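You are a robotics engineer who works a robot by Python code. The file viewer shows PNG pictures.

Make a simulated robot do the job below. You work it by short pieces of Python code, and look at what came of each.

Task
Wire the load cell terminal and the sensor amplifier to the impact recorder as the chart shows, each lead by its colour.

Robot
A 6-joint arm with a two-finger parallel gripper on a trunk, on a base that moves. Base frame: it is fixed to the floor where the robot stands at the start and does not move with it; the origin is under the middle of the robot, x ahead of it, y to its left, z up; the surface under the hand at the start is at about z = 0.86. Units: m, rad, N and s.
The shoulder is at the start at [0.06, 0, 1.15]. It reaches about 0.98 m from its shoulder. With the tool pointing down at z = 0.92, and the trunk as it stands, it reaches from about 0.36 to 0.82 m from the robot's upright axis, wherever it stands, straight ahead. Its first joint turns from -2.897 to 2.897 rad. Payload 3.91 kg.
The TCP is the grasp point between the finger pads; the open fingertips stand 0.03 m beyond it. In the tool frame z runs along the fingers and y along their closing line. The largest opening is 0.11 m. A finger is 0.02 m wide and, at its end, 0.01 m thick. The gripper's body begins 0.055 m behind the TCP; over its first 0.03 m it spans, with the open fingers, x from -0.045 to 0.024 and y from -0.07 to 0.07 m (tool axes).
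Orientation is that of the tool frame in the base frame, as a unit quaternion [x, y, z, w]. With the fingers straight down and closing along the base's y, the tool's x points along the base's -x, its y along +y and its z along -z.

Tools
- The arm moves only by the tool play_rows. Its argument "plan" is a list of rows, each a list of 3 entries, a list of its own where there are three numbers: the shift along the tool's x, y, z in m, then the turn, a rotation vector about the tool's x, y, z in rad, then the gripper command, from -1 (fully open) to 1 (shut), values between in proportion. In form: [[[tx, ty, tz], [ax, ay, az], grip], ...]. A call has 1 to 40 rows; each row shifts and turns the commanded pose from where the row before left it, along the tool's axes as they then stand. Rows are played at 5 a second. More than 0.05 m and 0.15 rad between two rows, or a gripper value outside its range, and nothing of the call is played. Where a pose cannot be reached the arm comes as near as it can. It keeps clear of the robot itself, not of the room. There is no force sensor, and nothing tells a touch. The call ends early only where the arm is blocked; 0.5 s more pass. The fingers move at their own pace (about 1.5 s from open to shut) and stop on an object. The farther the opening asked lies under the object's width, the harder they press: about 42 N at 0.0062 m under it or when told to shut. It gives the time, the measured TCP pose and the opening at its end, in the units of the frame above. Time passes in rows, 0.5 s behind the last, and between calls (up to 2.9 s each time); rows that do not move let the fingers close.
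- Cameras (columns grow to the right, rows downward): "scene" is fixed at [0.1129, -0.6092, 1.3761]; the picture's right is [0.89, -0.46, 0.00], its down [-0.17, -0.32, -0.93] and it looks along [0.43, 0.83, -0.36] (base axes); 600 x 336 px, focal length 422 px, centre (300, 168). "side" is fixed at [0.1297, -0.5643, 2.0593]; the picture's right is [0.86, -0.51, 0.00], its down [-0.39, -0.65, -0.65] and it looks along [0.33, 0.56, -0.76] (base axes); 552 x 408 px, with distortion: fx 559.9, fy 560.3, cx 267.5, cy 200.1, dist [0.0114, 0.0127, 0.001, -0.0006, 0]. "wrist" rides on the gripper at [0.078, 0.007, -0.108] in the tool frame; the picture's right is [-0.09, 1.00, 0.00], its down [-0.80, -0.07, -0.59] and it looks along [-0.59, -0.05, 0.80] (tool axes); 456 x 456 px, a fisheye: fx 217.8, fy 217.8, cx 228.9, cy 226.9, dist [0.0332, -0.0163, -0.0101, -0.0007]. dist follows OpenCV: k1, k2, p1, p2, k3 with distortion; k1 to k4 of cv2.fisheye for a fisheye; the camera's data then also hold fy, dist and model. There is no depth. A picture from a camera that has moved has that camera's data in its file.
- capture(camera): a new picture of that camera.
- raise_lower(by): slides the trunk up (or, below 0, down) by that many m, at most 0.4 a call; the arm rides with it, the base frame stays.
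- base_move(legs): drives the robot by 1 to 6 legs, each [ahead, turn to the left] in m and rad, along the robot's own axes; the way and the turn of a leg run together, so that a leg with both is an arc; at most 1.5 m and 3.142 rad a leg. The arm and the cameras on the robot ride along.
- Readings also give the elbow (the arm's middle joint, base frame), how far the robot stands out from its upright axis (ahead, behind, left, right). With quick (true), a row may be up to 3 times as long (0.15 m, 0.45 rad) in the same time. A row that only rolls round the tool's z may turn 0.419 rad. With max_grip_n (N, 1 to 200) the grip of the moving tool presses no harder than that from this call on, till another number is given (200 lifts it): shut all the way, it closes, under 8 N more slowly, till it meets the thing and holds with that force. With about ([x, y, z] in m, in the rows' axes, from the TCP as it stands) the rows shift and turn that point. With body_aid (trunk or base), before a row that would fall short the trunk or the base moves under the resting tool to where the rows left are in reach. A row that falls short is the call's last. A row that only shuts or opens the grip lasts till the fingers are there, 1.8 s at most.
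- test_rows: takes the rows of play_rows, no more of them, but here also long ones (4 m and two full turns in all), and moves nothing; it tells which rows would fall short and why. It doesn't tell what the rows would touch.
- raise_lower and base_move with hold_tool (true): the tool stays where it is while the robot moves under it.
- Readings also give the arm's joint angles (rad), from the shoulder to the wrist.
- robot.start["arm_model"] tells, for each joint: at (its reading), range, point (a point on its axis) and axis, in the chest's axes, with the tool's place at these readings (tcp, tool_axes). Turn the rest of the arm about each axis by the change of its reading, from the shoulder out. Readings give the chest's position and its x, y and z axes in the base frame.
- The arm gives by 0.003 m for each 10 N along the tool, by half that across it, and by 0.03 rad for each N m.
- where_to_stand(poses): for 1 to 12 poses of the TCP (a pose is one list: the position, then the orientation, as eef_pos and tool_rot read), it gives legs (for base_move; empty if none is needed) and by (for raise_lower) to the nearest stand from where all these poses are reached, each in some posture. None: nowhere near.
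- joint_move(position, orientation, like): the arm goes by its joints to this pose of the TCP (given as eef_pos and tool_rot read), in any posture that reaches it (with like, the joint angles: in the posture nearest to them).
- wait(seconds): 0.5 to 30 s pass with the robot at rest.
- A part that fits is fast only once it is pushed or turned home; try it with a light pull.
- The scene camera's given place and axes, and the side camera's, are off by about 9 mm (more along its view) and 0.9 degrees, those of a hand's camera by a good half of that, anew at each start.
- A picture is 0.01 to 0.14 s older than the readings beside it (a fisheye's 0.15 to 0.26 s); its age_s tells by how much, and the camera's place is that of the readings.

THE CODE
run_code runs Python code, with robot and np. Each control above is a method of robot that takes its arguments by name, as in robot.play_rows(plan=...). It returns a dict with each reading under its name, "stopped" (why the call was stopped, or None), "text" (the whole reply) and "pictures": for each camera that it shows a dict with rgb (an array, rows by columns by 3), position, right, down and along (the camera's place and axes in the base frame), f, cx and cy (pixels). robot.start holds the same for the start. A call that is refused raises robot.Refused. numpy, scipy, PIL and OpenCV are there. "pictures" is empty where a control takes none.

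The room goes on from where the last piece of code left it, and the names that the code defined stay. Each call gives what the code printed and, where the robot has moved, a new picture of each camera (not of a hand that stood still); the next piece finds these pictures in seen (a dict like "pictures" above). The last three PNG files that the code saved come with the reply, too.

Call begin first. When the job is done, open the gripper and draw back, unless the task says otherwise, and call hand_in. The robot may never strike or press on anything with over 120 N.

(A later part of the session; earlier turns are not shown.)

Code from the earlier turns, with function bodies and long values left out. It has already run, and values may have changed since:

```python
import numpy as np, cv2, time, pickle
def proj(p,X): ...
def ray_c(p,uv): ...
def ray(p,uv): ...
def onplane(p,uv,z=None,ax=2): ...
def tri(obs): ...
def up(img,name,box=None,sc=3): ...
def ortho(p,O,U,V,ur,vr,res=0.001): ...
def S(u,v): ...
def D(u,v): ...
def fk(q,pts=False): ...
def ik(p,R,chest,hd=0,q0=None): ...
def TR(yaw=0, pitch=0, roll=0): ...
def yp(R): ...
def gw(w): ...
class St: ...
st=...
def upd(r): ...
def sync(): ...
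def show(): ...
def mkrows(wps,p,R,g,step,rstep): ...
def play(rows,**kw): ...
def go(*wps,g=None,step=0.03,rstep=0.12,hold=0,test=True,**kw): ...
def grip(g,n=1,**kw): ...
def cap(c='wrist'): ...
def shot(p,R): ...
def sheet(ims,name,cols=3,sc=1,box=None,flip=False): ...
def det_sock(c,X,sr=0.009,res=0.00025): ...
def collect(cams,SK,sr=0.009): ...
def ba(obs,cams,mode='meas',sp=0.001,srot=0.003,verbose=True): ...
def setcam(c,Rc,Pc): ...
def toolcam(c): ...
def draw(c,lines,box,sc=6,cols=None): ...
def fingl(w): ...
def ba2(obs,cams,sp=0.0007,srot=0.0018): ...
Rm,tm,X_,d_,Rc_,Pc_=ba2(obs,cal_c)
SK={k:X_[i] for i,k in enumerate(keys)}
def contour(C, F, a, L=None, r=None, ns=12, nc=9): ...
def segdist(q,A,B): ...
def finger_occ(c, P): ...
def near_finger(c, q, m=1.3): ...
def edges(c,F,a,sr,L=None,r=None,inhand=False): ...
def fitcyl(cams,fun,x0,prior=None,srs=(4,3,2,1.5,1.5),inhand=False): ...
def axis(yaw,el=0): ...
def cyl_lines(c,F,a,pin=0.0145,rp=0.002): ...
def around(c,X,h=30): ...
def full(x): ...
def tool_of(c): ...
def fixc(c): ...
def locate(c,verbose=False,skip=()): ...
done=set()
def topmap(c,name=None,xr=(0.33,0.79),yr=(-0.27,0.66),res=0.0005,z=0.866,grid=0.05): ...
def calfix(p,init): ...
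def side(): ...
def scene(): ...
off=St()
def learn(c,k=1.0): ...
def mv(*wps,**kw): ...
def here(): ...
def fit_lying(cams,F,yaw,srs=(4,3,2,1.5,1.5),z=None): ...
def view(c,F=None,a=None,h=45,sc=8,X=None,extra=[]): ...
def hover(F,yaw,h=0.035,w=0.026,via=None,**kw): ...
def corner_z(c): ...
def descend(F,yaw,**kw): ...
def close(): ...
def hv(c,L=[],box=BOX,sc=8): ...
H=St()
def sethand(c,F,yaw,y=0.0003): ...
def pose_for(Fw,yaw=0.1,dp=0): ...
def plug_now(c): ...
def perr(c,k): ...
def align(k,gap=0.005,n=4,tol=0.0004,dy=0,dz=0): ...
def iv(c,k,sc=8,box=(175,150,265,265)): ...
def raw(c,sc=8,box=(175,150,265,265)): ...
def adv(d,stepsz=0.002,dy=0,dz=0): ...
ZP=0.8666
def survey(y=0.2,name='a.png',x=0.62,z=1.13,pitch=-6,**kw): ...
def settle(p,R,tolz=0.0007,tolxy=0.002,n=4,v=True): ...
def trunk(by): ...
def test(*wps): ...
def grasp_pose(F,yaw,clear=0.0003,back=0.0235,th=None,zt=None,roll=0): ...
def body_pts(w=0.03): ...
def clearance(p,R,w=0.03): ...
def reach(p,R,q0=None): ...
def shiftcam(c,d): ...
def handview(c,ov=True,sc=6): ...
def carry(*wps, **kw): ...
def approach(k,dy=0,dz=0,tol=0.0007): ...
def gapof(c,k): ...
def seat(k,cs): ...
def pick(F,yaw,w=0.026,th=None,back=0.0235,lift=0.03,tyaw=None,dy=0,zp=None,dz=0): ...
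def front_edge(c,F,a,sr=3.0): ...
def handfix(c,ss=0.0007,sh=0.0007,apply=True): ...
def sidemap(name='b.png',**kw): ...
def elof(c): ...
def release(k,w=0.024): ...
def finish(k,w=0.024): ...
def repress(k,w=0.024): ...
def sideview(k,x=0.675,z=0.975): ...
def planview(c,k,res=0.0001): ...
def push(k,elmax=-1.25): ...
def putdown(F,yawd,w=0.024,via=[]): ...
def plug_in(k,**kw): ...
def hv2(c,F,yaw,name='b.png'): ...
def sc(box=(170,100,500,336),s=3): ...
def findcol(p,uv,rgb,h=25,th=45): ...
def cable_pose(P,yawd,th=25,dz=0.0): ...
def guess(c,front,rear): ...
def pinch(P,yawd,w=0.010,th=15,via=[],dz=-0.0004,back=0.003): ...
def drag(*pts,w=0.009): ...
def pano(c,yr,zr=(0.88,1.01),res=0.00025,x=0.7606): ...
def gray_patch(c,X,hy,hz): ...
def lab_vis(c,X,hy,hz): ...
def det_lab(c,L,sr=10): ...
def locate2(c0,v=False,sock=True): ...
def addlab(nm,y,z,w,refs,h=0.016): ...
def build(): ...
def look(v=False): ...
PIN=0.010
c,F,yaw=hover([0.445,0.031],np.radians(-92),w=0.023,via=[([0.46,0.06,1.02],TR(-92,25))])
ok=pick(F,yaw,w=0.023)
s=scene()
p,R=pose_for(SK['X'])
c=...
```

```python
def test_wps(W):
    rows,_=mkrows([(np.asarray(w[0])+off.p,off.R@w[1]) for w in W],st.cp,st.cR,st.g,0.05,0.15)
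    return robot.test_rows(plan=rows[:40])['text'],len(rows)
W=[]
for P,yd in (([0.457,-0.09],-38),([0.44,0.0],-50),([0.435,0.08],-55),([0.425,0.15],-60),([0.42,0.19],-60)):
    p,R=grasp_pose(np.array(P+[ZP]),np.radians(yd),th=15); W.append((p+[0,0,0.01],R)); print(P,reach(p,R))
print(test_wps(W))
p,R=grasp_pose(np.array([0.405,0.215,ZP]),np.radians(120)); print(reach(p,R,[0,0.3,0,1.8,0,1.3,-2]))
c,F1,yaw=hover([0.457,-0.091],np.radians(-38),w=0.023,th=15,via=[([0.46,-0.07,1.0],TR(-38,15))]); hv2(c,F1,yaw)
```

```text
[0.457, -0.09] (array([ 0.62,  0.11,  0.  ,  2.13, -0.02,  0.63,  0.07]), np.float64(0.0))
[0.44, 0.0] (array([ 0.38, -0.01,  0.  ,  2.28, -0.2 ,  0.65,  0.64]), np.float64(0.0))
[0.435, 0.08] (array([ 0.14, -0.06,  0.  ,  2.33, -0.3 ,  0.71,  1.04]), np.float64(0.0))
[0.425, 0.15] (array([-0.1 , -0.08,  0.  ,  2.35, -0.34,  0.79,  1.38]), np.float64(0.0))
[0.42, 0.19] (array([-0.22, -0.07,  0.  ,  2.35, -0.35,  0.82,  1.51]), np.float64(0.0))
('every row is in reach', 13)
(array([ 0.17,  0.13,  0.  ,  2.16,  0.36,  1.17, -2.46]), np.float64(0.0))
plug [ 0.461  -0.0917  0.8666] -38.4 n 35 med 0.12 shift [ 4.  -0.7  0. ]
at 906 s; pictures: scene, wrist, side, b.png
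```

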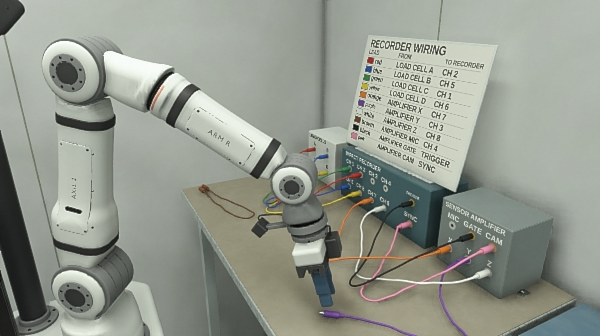

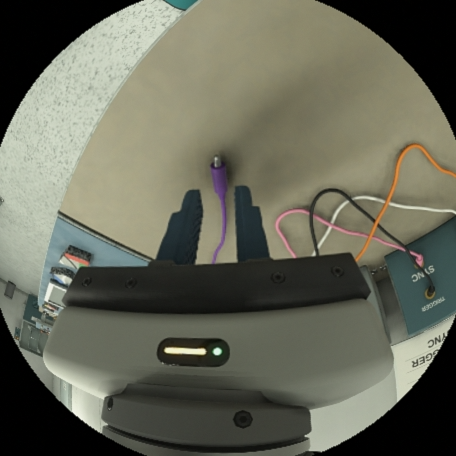

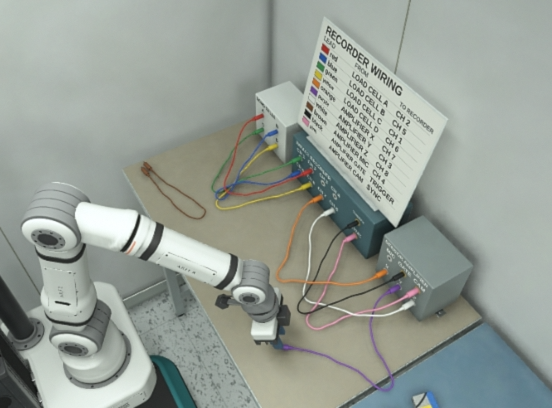

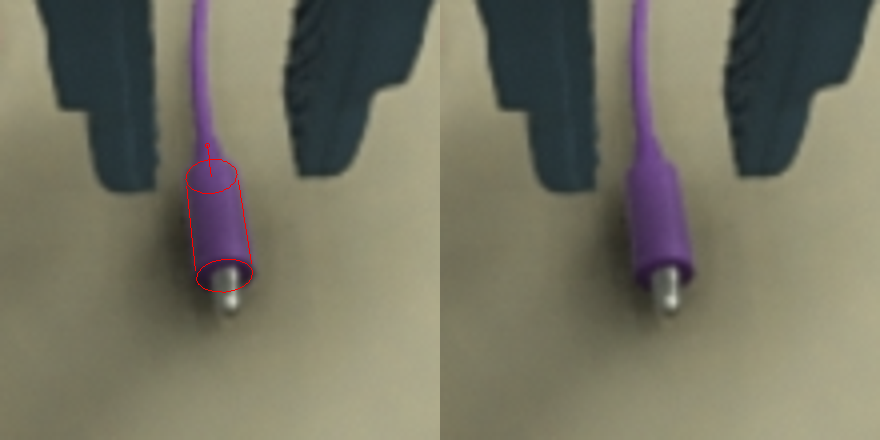

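```python
ok=pick(F1,yaw,w=0.023,th=15,lift=0.008)
if ok:
    z=ZP+0.008
    carry(([0.44,-0.04,z],-48),([0.425,0.04,z],-56),([0.418,0.12,z],-60),step=0.010,rstep=0.06,hold=2)
    s=scene(); up(s['rgb'],'b.png',(280,180,560,336),5); d=side(); up(d['rgb'],'c.png',(230,200,450,400),5)
```

```text
pre [0.3 2.6 5.7] ns 0
down [-0.8 -0.8  0.8] corner 0.8
width 0.0104
corner 0.8
refit [-0.1  0.8  0. ] -1.7 26
handfix edge px -0.5 grad 13 ds,dh mm [-0.22 -0.26]
handfix edge px -0.4 grad 16 ds,dh mm [-0.18 -0.21]
hand [-0.0133  0.0001  0.0316] 15.18 w 0.0104
at 915 s; pictures: scene, wrist, side, a.png, b.png, c.png
```

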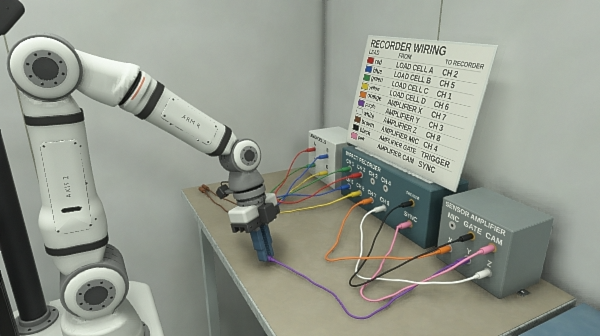

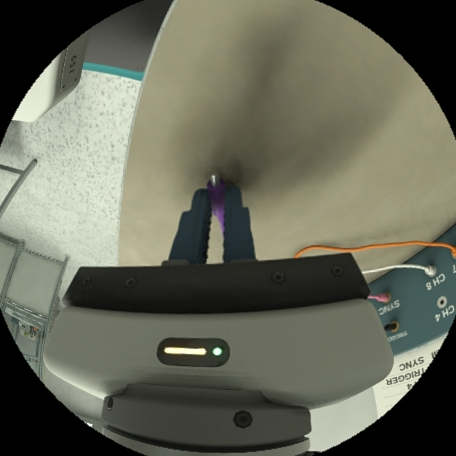

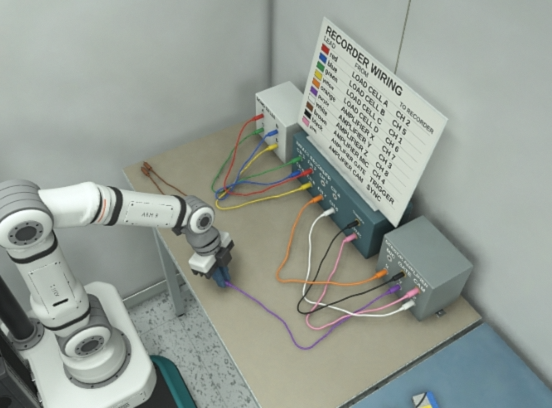

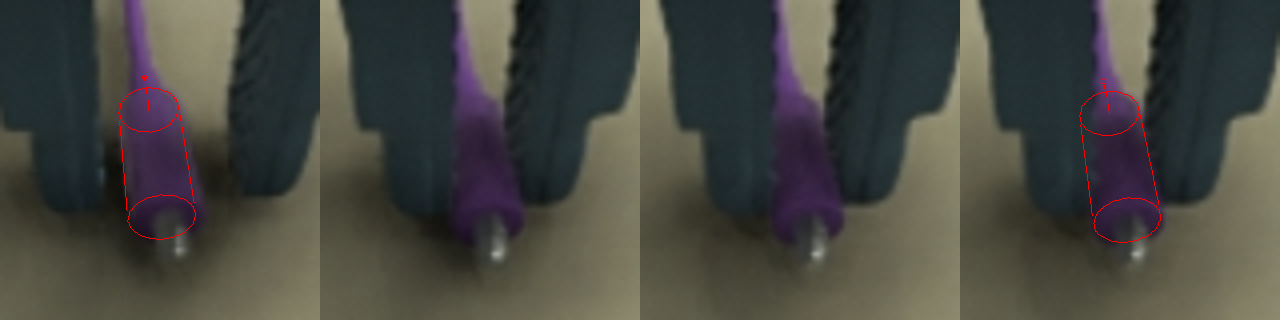

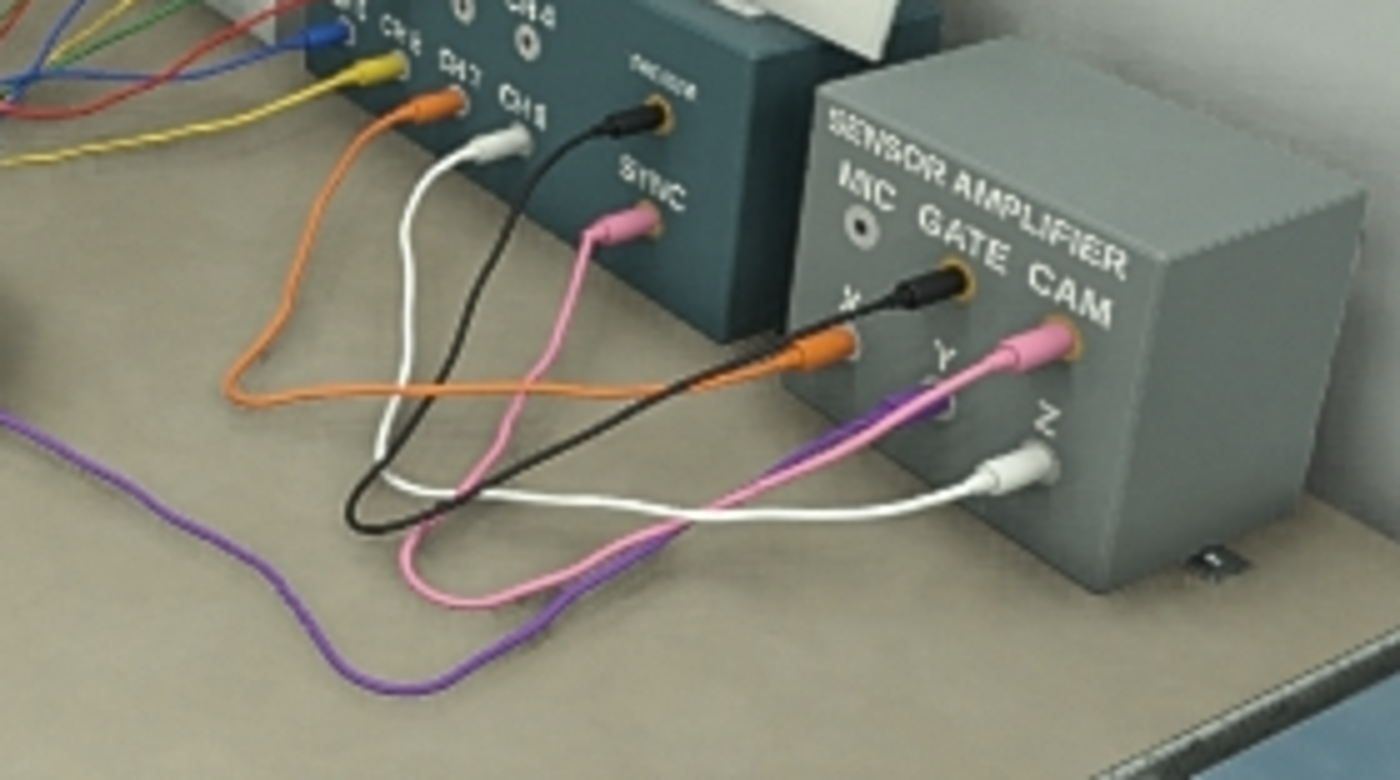

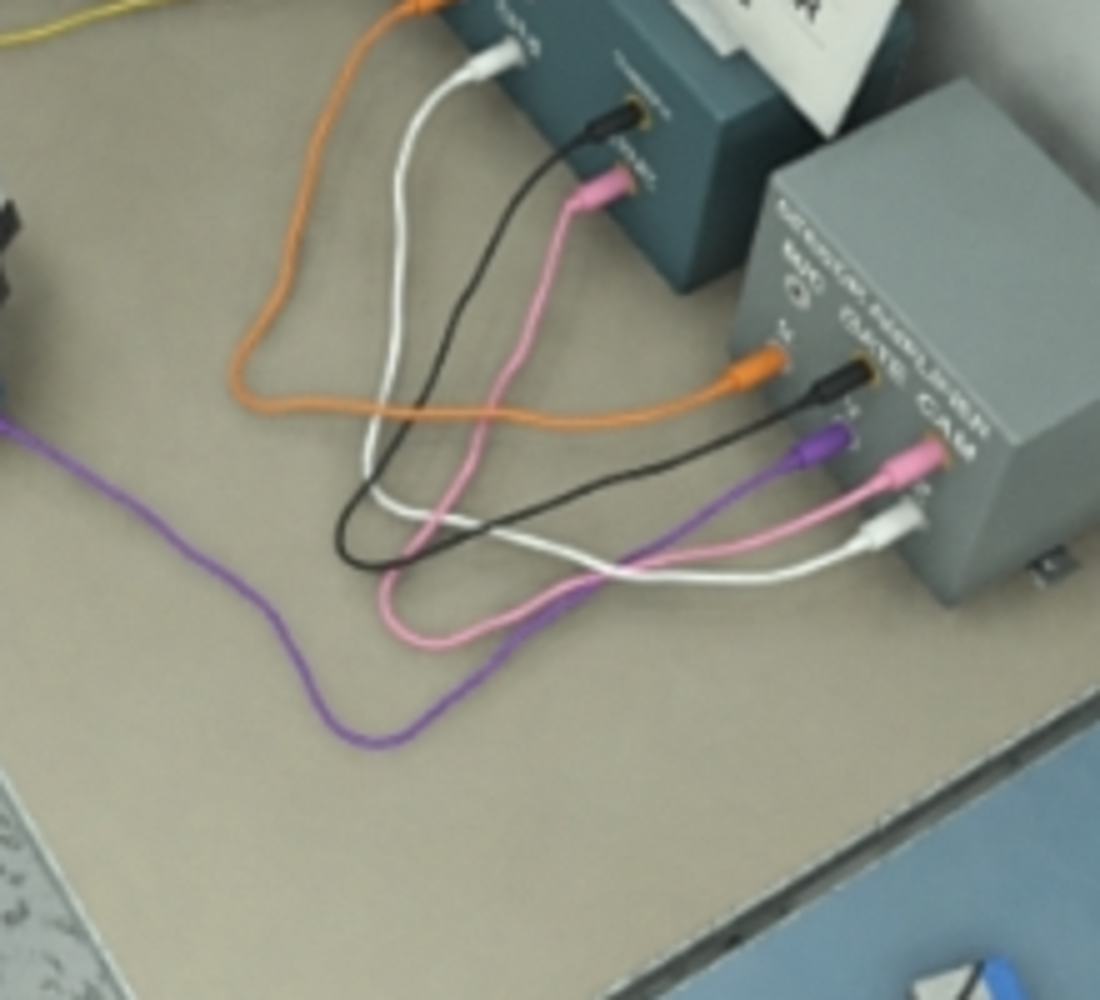

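```python
carry(([0.43,0.17,z],-64),([0.445,0.21,z],-68),step=0.008,rstep=0.06,hold=2)
d1=side()
carry(([0.47,0.243,z],-75),step=0.008,rstep=0.06,hold=2)
s=scene(); up(s['rgb'],'b.png',(280,180,560,336),5); d=side(); sheet([np.array(up(x['rgb'],None,(230,200,450,400),4)) for x in (d1,d)],'c.png',2); print(st.r['gripper_width'])
```

```text
0.0104
at 920 s; pictures: scene, wrist, side, b.png, c.png
```

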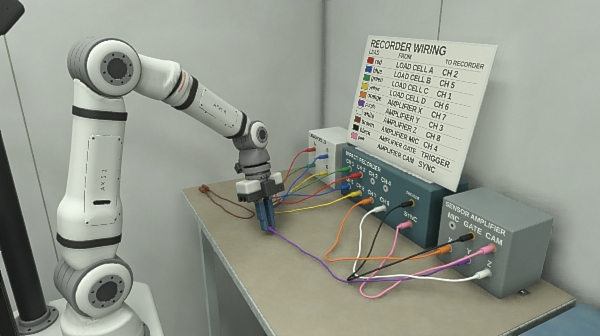

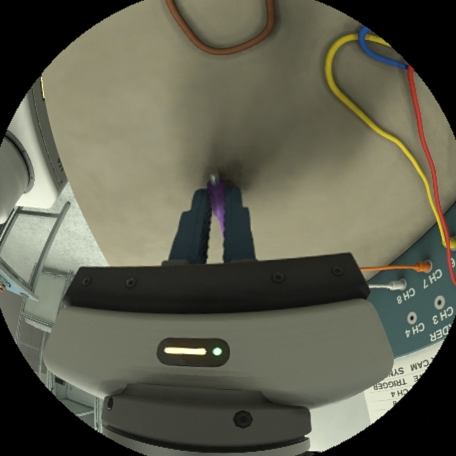

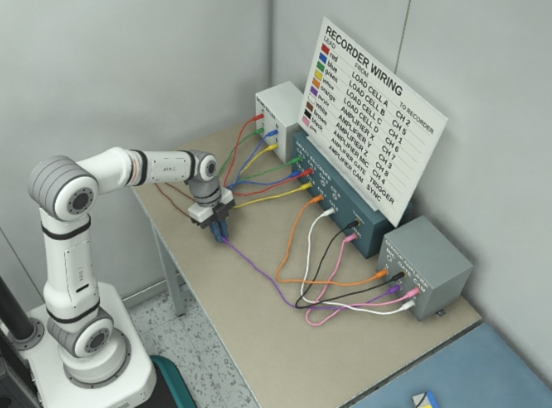

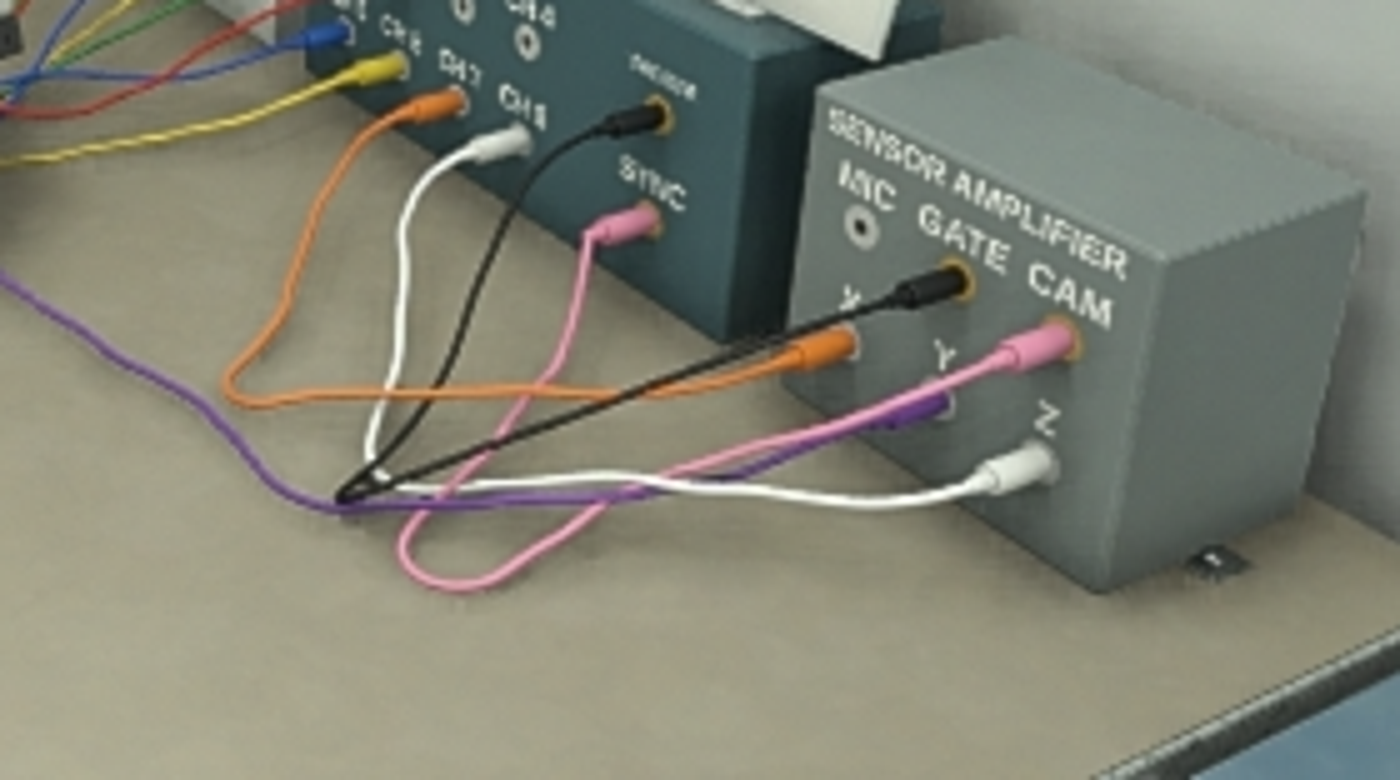

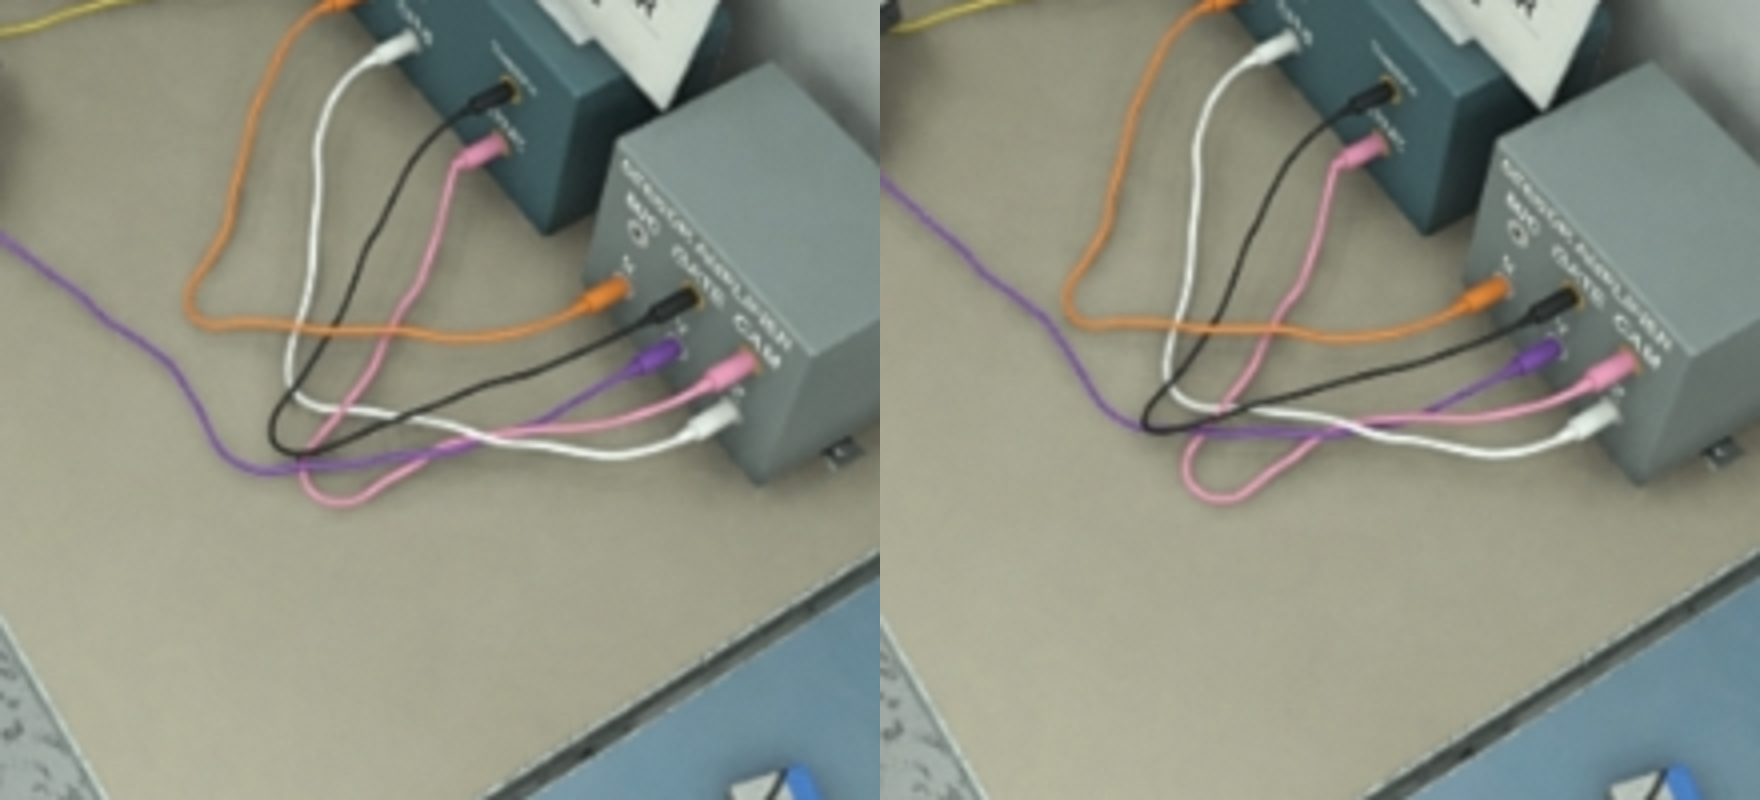

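```python
Fd=np.array([0.478,0.238,ZP+0.0005]); yd=-80
carry((Fd+[0,0,0.005],yd,0.005),hold=2); c=look(True); learn(c,0.7)
carry((Fd,yd,0.003),hold=2); c=look(); print('put',((plug_now(c)[0]-Fd)*1000).round(1),c['ns'])
grip(gw(0.023)); play([[[0,0,0],[0,0,0],st.g]]*2); p,R=here(); mv((p+[0,0,0.02],R,0.008),(p+[0,0,0.06],R),hold=1); c=look()
topmap(c,'a.png',xr=(0.40,0.56),yr=(0.15,0.32),res=0.0003,z=ZP,grid=0.01)
F2,y2,inf=fit_lying([c],Fd-axis(np.radians(yd))*0.028,np.radians(yd+180),srs=(6,4,3,2,1.5)); print(F2,np.degrees(y2),inf['n'],inf['med'])
```

```text
put [ 0.9 -1.5 -0.5] 0
[0.4689 0.2645 0.8666] 111.70741836515546 8 0.09285533101283851
at 925 s; pictures: scene, wrist, side, a.png
```

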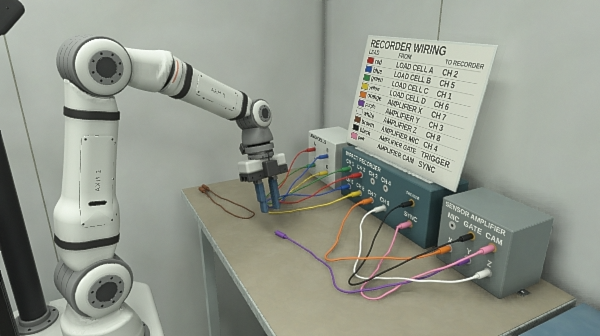

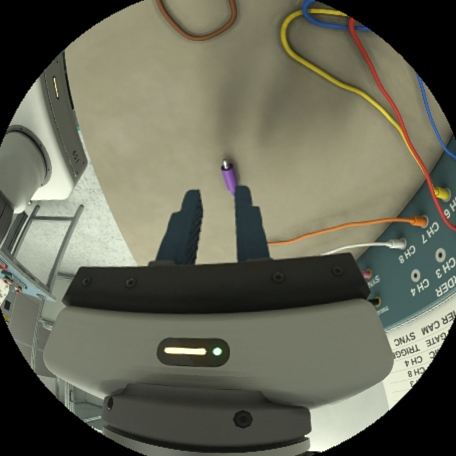

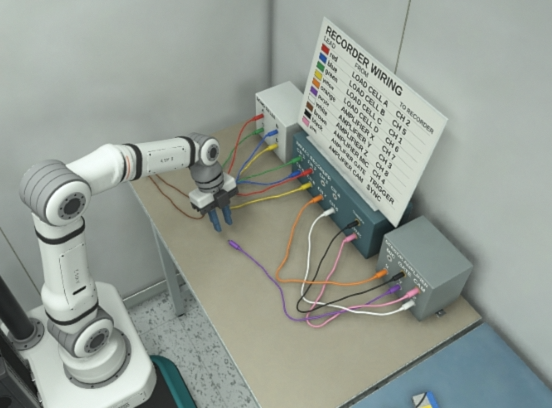

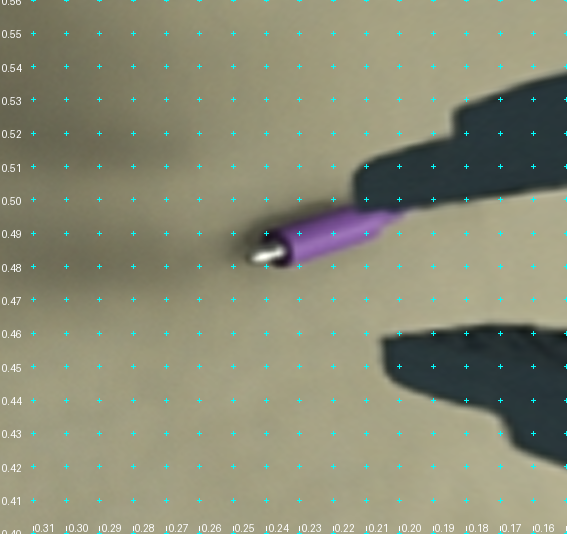

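```python
PIN=0.010
c,F,yaw=hover([0.485,0.237],np.radians(107),w=0.023,via=[([0.48,0.24,1.01],TR(-40,15)),([0.48,0.23,1.01],TR(40,20)),([0.485,0.21,1.0],TR(107,25))]); hv2(c,F,yaw)
ok=pick(F,yaw,w=0.023)
if ok:
    carry(([0.52,0.262,0.915],92),([0.59,0.262,0.96],68),([0.655,0.24,0.975],35),step=0.012,rstep=0.08,hold=2)
    s=scene(); up(s['rgb'],'c.png',(280,180,560,336),5)
```

```text
plug [0.4865 0.2387 0.8666] 108.2 n 37 med 0.16 shift [1.5 1.7 0. ]
pre [-1.2 -0.9  6.7] ns 0
down [-1.7  0.2 -0.9] corner -0.9
width 0.0108
corner -1.2
refit [-1. -1.  0.] -0.9 37
handfix edge px 0.6 grad 33 ds,dh mm [0.21 0.36]
handfix edge px 0.8 grad 43 ds,dh mm [0.28 0.48]
hand [-0.0127  0.0001  0.0335] 25.13 w 0.0108
at 941 s; pictures: scene, wrist, side, b.png, a.png, c.png
```

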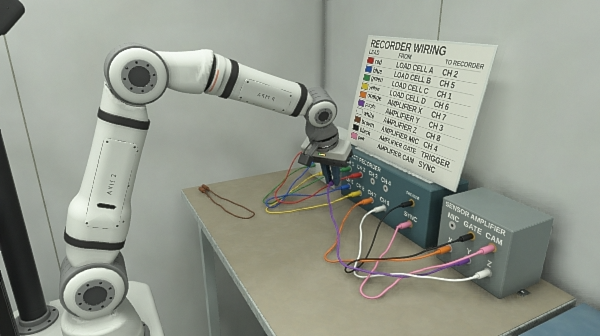

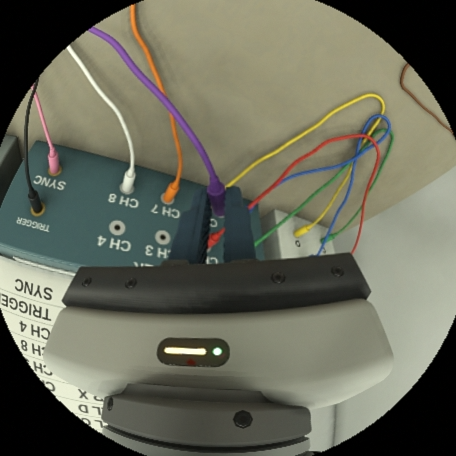

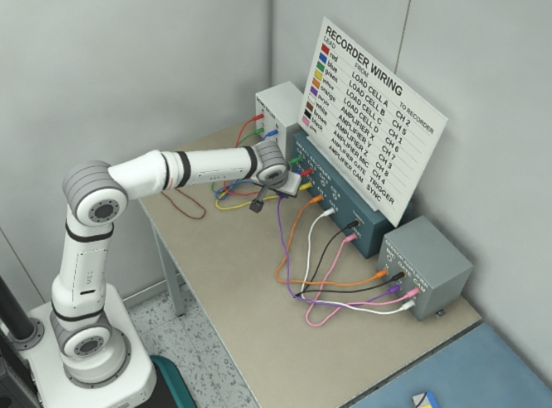

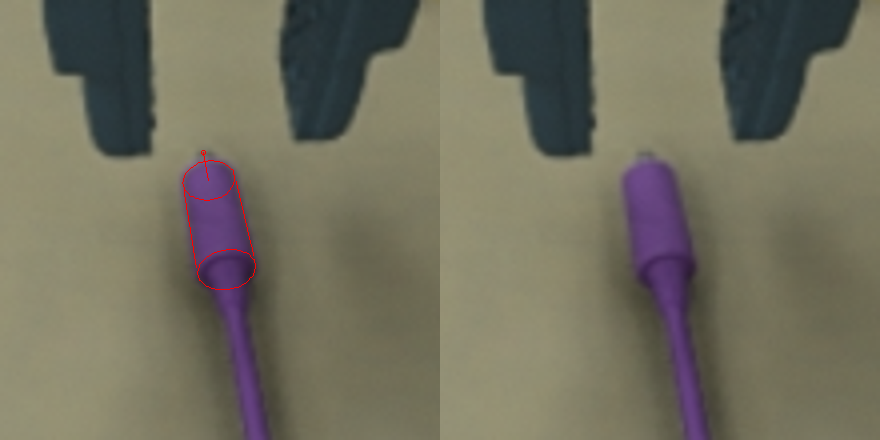

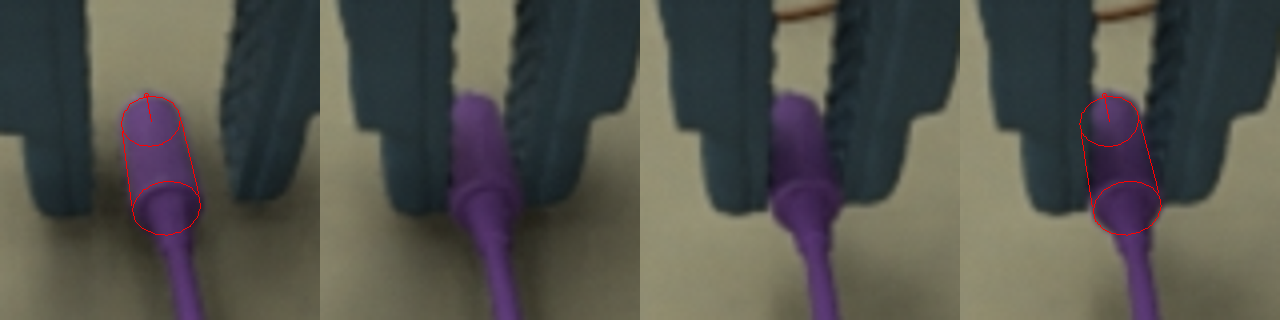

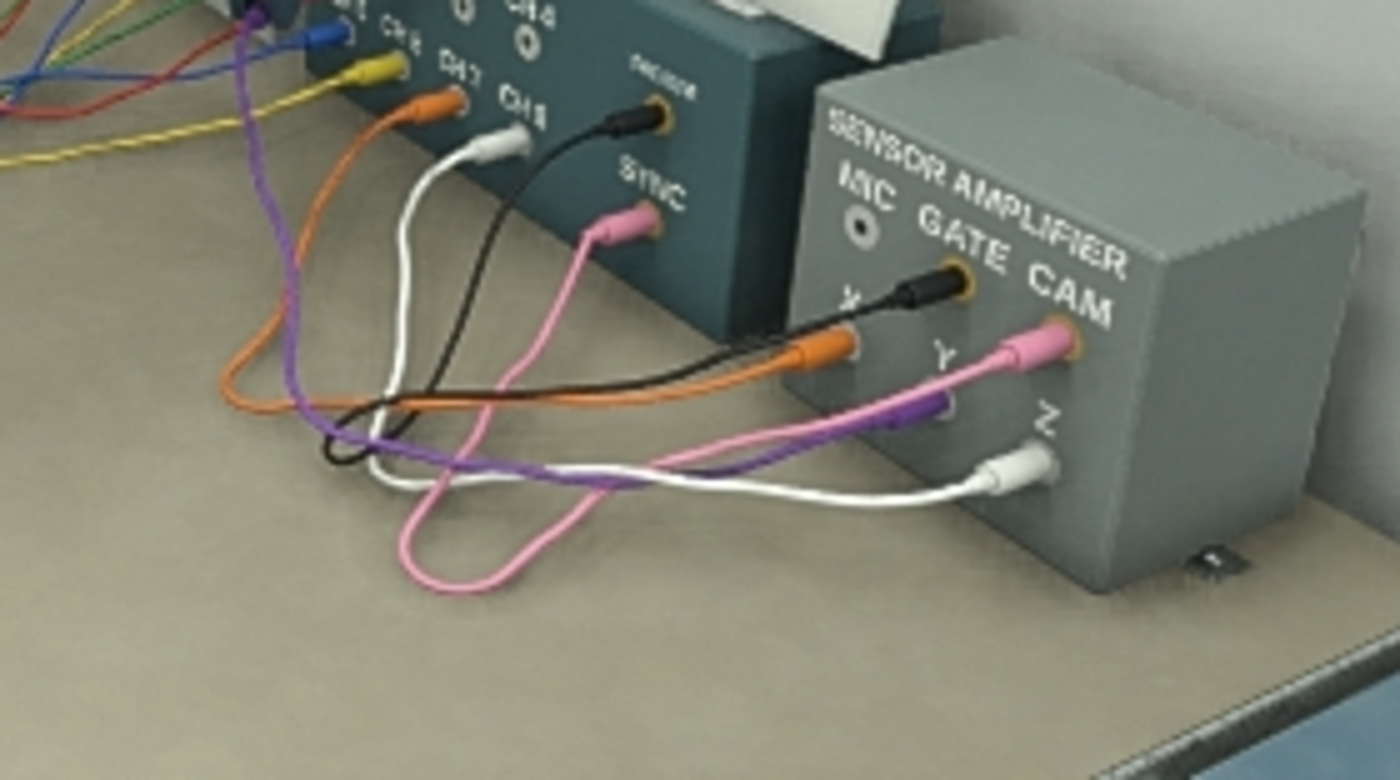

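```python
carry(([0.69,0.222,0.968],10),([0.705,0.22,0.962],0),step=0.010,rstep=0.08,hold=2)
c=look(True); perr(c,'CH3'); handfix(c); learn(c); tc=setcam(c,Rm,tm)
A=[np.ascontiguousarray(draw(tc,L,(198,180,243,232),10)[::-1,::-1]) for L in ([],cyl_lines(tc,H.F,H.a,pin=PIN))]
c=approach('CH3'); sheet(A+[raw(c,4.5),iv(c,'CH3',4.5)],'a.png',4); handfix(c,apply=False)
s=scene(); up(s['rgb'],'c.png',(280,160,560,336),5)
```

```text
locate2 sock 1 lab 2 d [ 0.8 -0.1 -1.7] [0.02 0.01 0.03] res 0.05 vs sock [ 0.5 -0.6 -0.6]
   tip-socket mm [-44.1  -0.1   3.4] front gap 54.1 yaw,el [0.4 0.2] ns 3
handfix edge px 0.3 grad 45 ds,dh mm [0.11 0.18]
   tip-socket mm [-18.2  -0.9  -1.2] front gap 28.2 yaw,el [ 0.01 -0.2 ] ns 6
   tip-socket mm [-11.    1.    0.2] front gap 21.0 yaw,el [ 0.02 -0.31] ns 10
   tip-socket mm [-8.6 -0.1  0.2] front gap 18.6 yaw,el [0.01 0.43] ns 10
   tip-socket mm [-1.8 -1.6  0.1] front gap 11.8 yaw,el [-0.01  0.14] ns 11
   tip-socket mm [-1.  -0.6  0.6] front gap 11.0 yaw,el [ 0.03 -0.14] ns 11
   tip-socket mm [-3.  -0.   1.7] front gap 13.0 yaw,el [0.09 0.01] ns 11
   tip-socket mm [-2.9 -0.   0.7] front gap 12.9 yaw,el [ 0.09 -0.01] ns 11
handfix edge px 1.9 grad 32 ds,dh mm [0.67 1.14]
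at 950 s; pictures: scene, wrist, side, a.png, c.png
```

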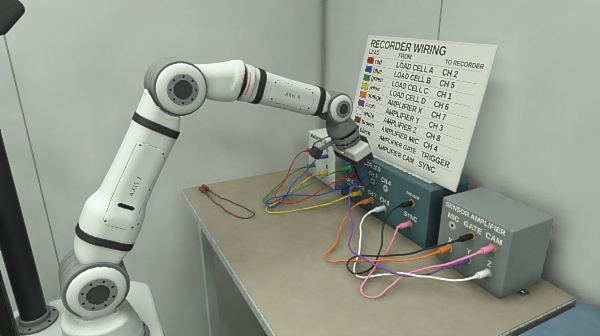

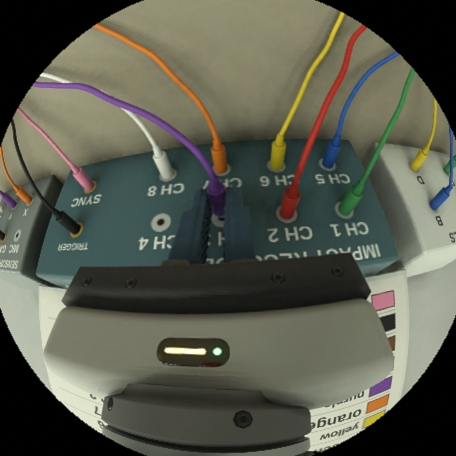

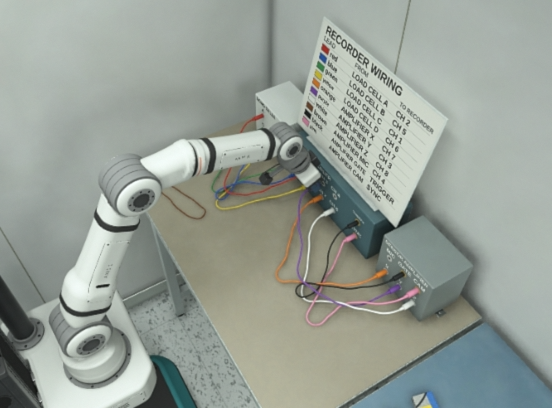

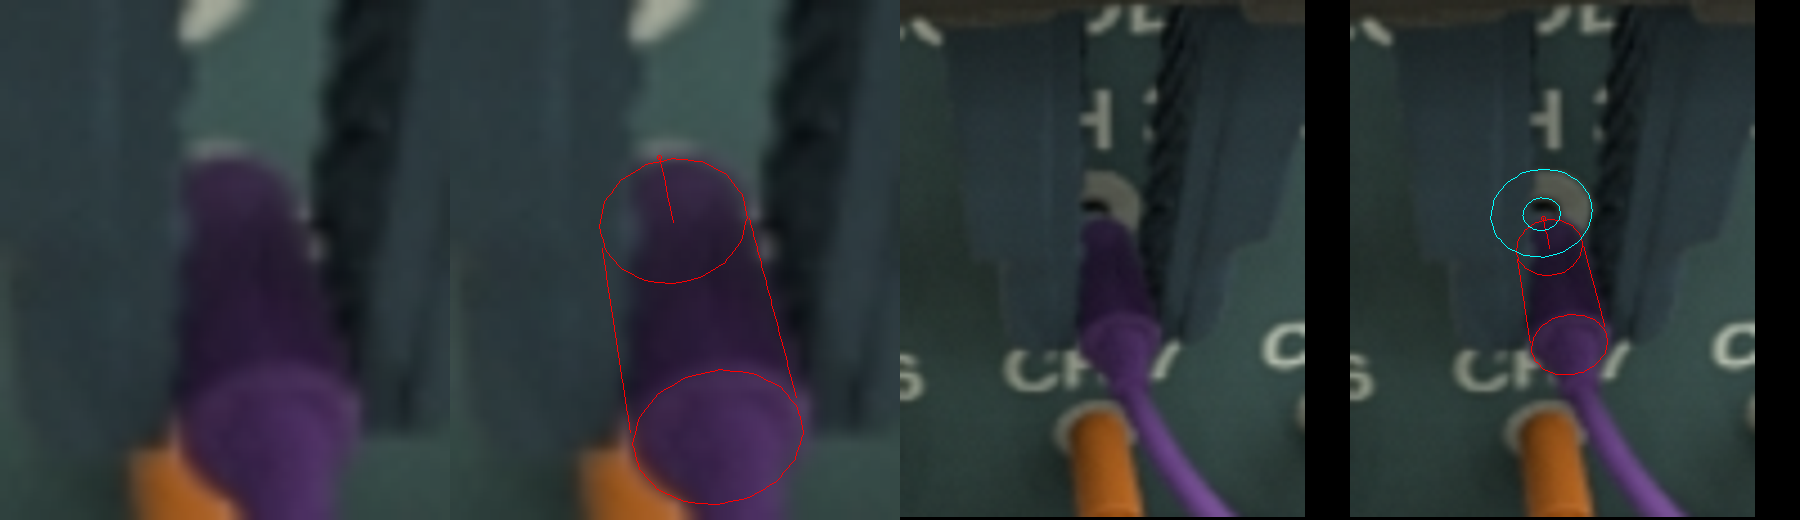

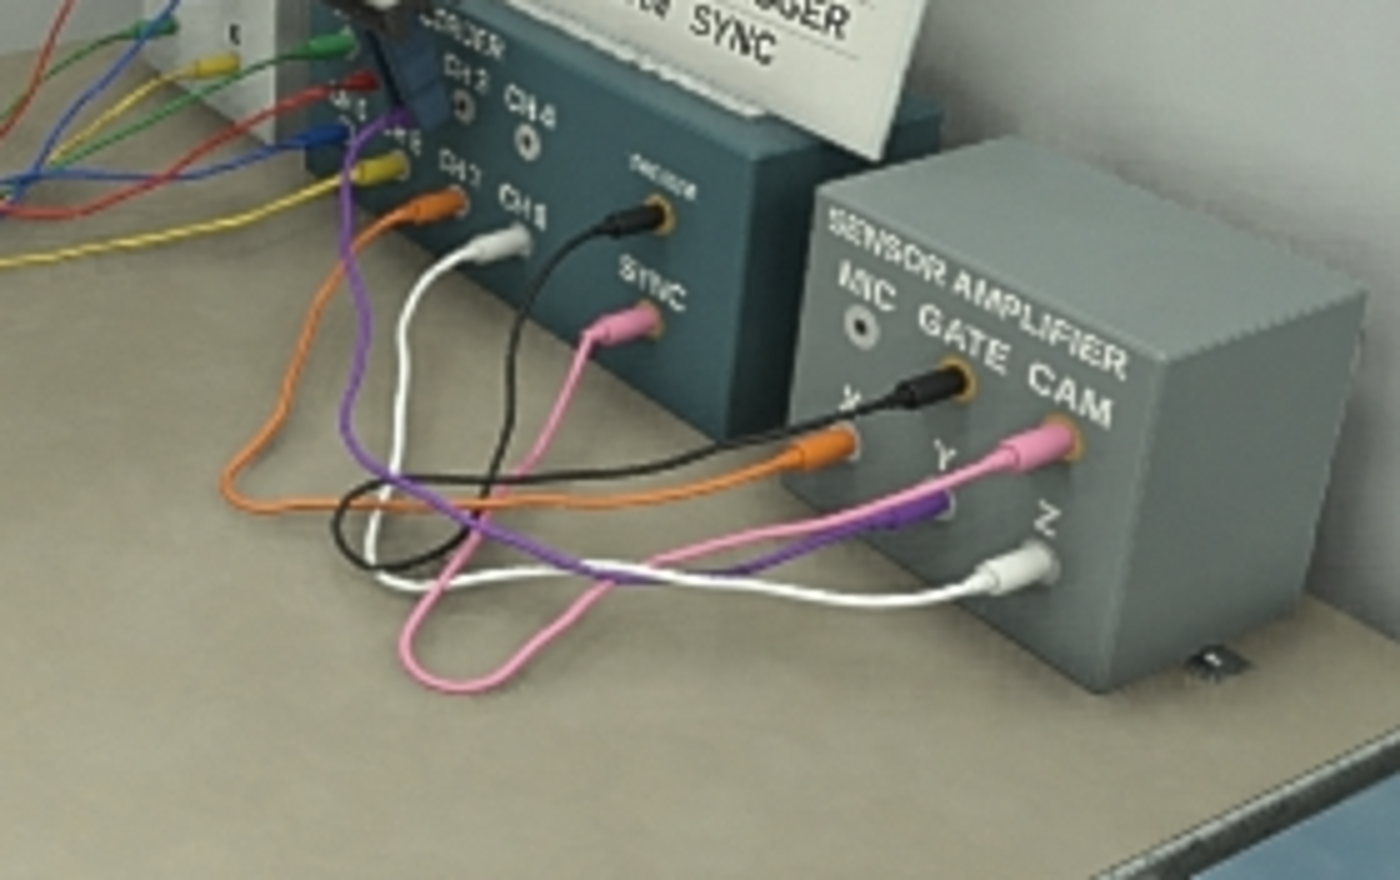

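```python
go((st.cp+[0,0,-0.0009],None),hold=2); c=look(); e=perr(c,'CH3'); H.last=c
if abs(e[1])<0.0009 and -0.0013<e[2]<0.0006 and push('CH3'):
    c=finish('CH3'); print(done)
    c=survey(0.10,x=0.58,z=1.10,res=0.0005,yr=(-0.27,0.42))
```

```text
tip-socket mm [-2.4 -0.  -1.5] front gap 12.4 yaw,el [ 0.05 -0.04] ns 11
at 951 s; pictures: scene, wrist, side
```

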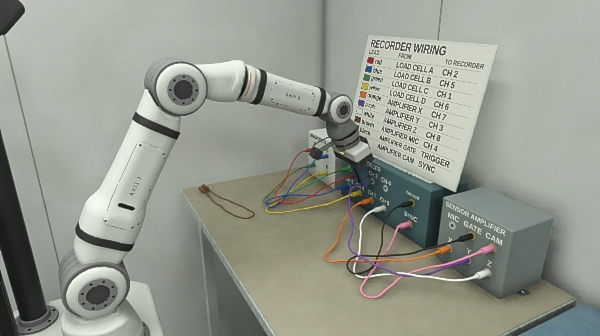

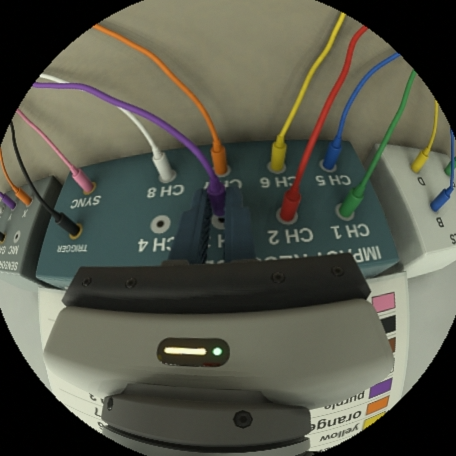

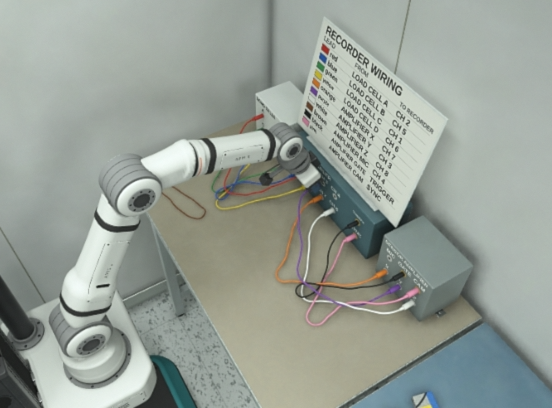

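```python
def fine(k,n=6,zc=-0.0003):
    for i in range(n):
        c=look(); e=perr(c,k); H.last=c
        if abs(e[1])<0.0007 and abs(e[2]-zc)<0.0007: return True
        go((st.cp+[0,-0.55*e[1],-0.55*(e[2]-zc)],None),hold=2)
    return False
if fine('CH3') and push('CH3'):
    c=finish('CH3'); print(done)
    c=survey(0.10,x=0.58,z=1.10,res=0.0005,yr=(-0.27,0.42))
```

```text
tip-socket mm [-2.4 -0.  -1.6] front gap 12.4 yaw,el [ 0.05 -0.04] ns 11
   tip-socket mm [-2.1  0.  -1. ] front gap 12.1 yaw,el [0.04 0.02] ns 11
   tip-socket mm [-2.9  0.6 -0.3] front gap 12.9 yaw,el [ 0.07 -0.02] ns 11
  cmd 6.9 depth 2.5 gap 7.5 y 0.1 z -0.5 el -0.22
  cmd 10.9 depth 5.2 gap 4.8 y 0.1 z -0.5 el -0.35
  cmd 16.7 depth 8.4 gap 1.6 y 0.1 z -0.5 el -0.67
  cmd 18.7 depth 10.6 gap -0.6 y 0.1 z -0.4 el -0.65
  cmd 20.7 depth 10.8 gap -0.8 y 0.1 z -0.5 el -0.79
  cmd 22.7 depth 10.8 gap -0.8 y 0.1 z -0.6 el -1.17
  cmd 24.7 depth 11.0 gap -1.0 y 0.1 z -0.7 el -1.56
home gap -1.0 w 0.0108
pull: moved 0.2 el 0.18
re-press 0.2 el -1.45
relax 0.2 el -0.25
seat offset mm 0.69 54
{'B', 'CAM', 'SYNC', 'CH1', 'Z', 'CH6', 'CH7', 'TRIG', 'CH3', 'D', 'CH5', 'CH2', 'CH8', 'GATE', 'X', 'C', 'A', 'Y'}
at 965 s; pictures: scene, wrist, side, c.png, a.png
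```

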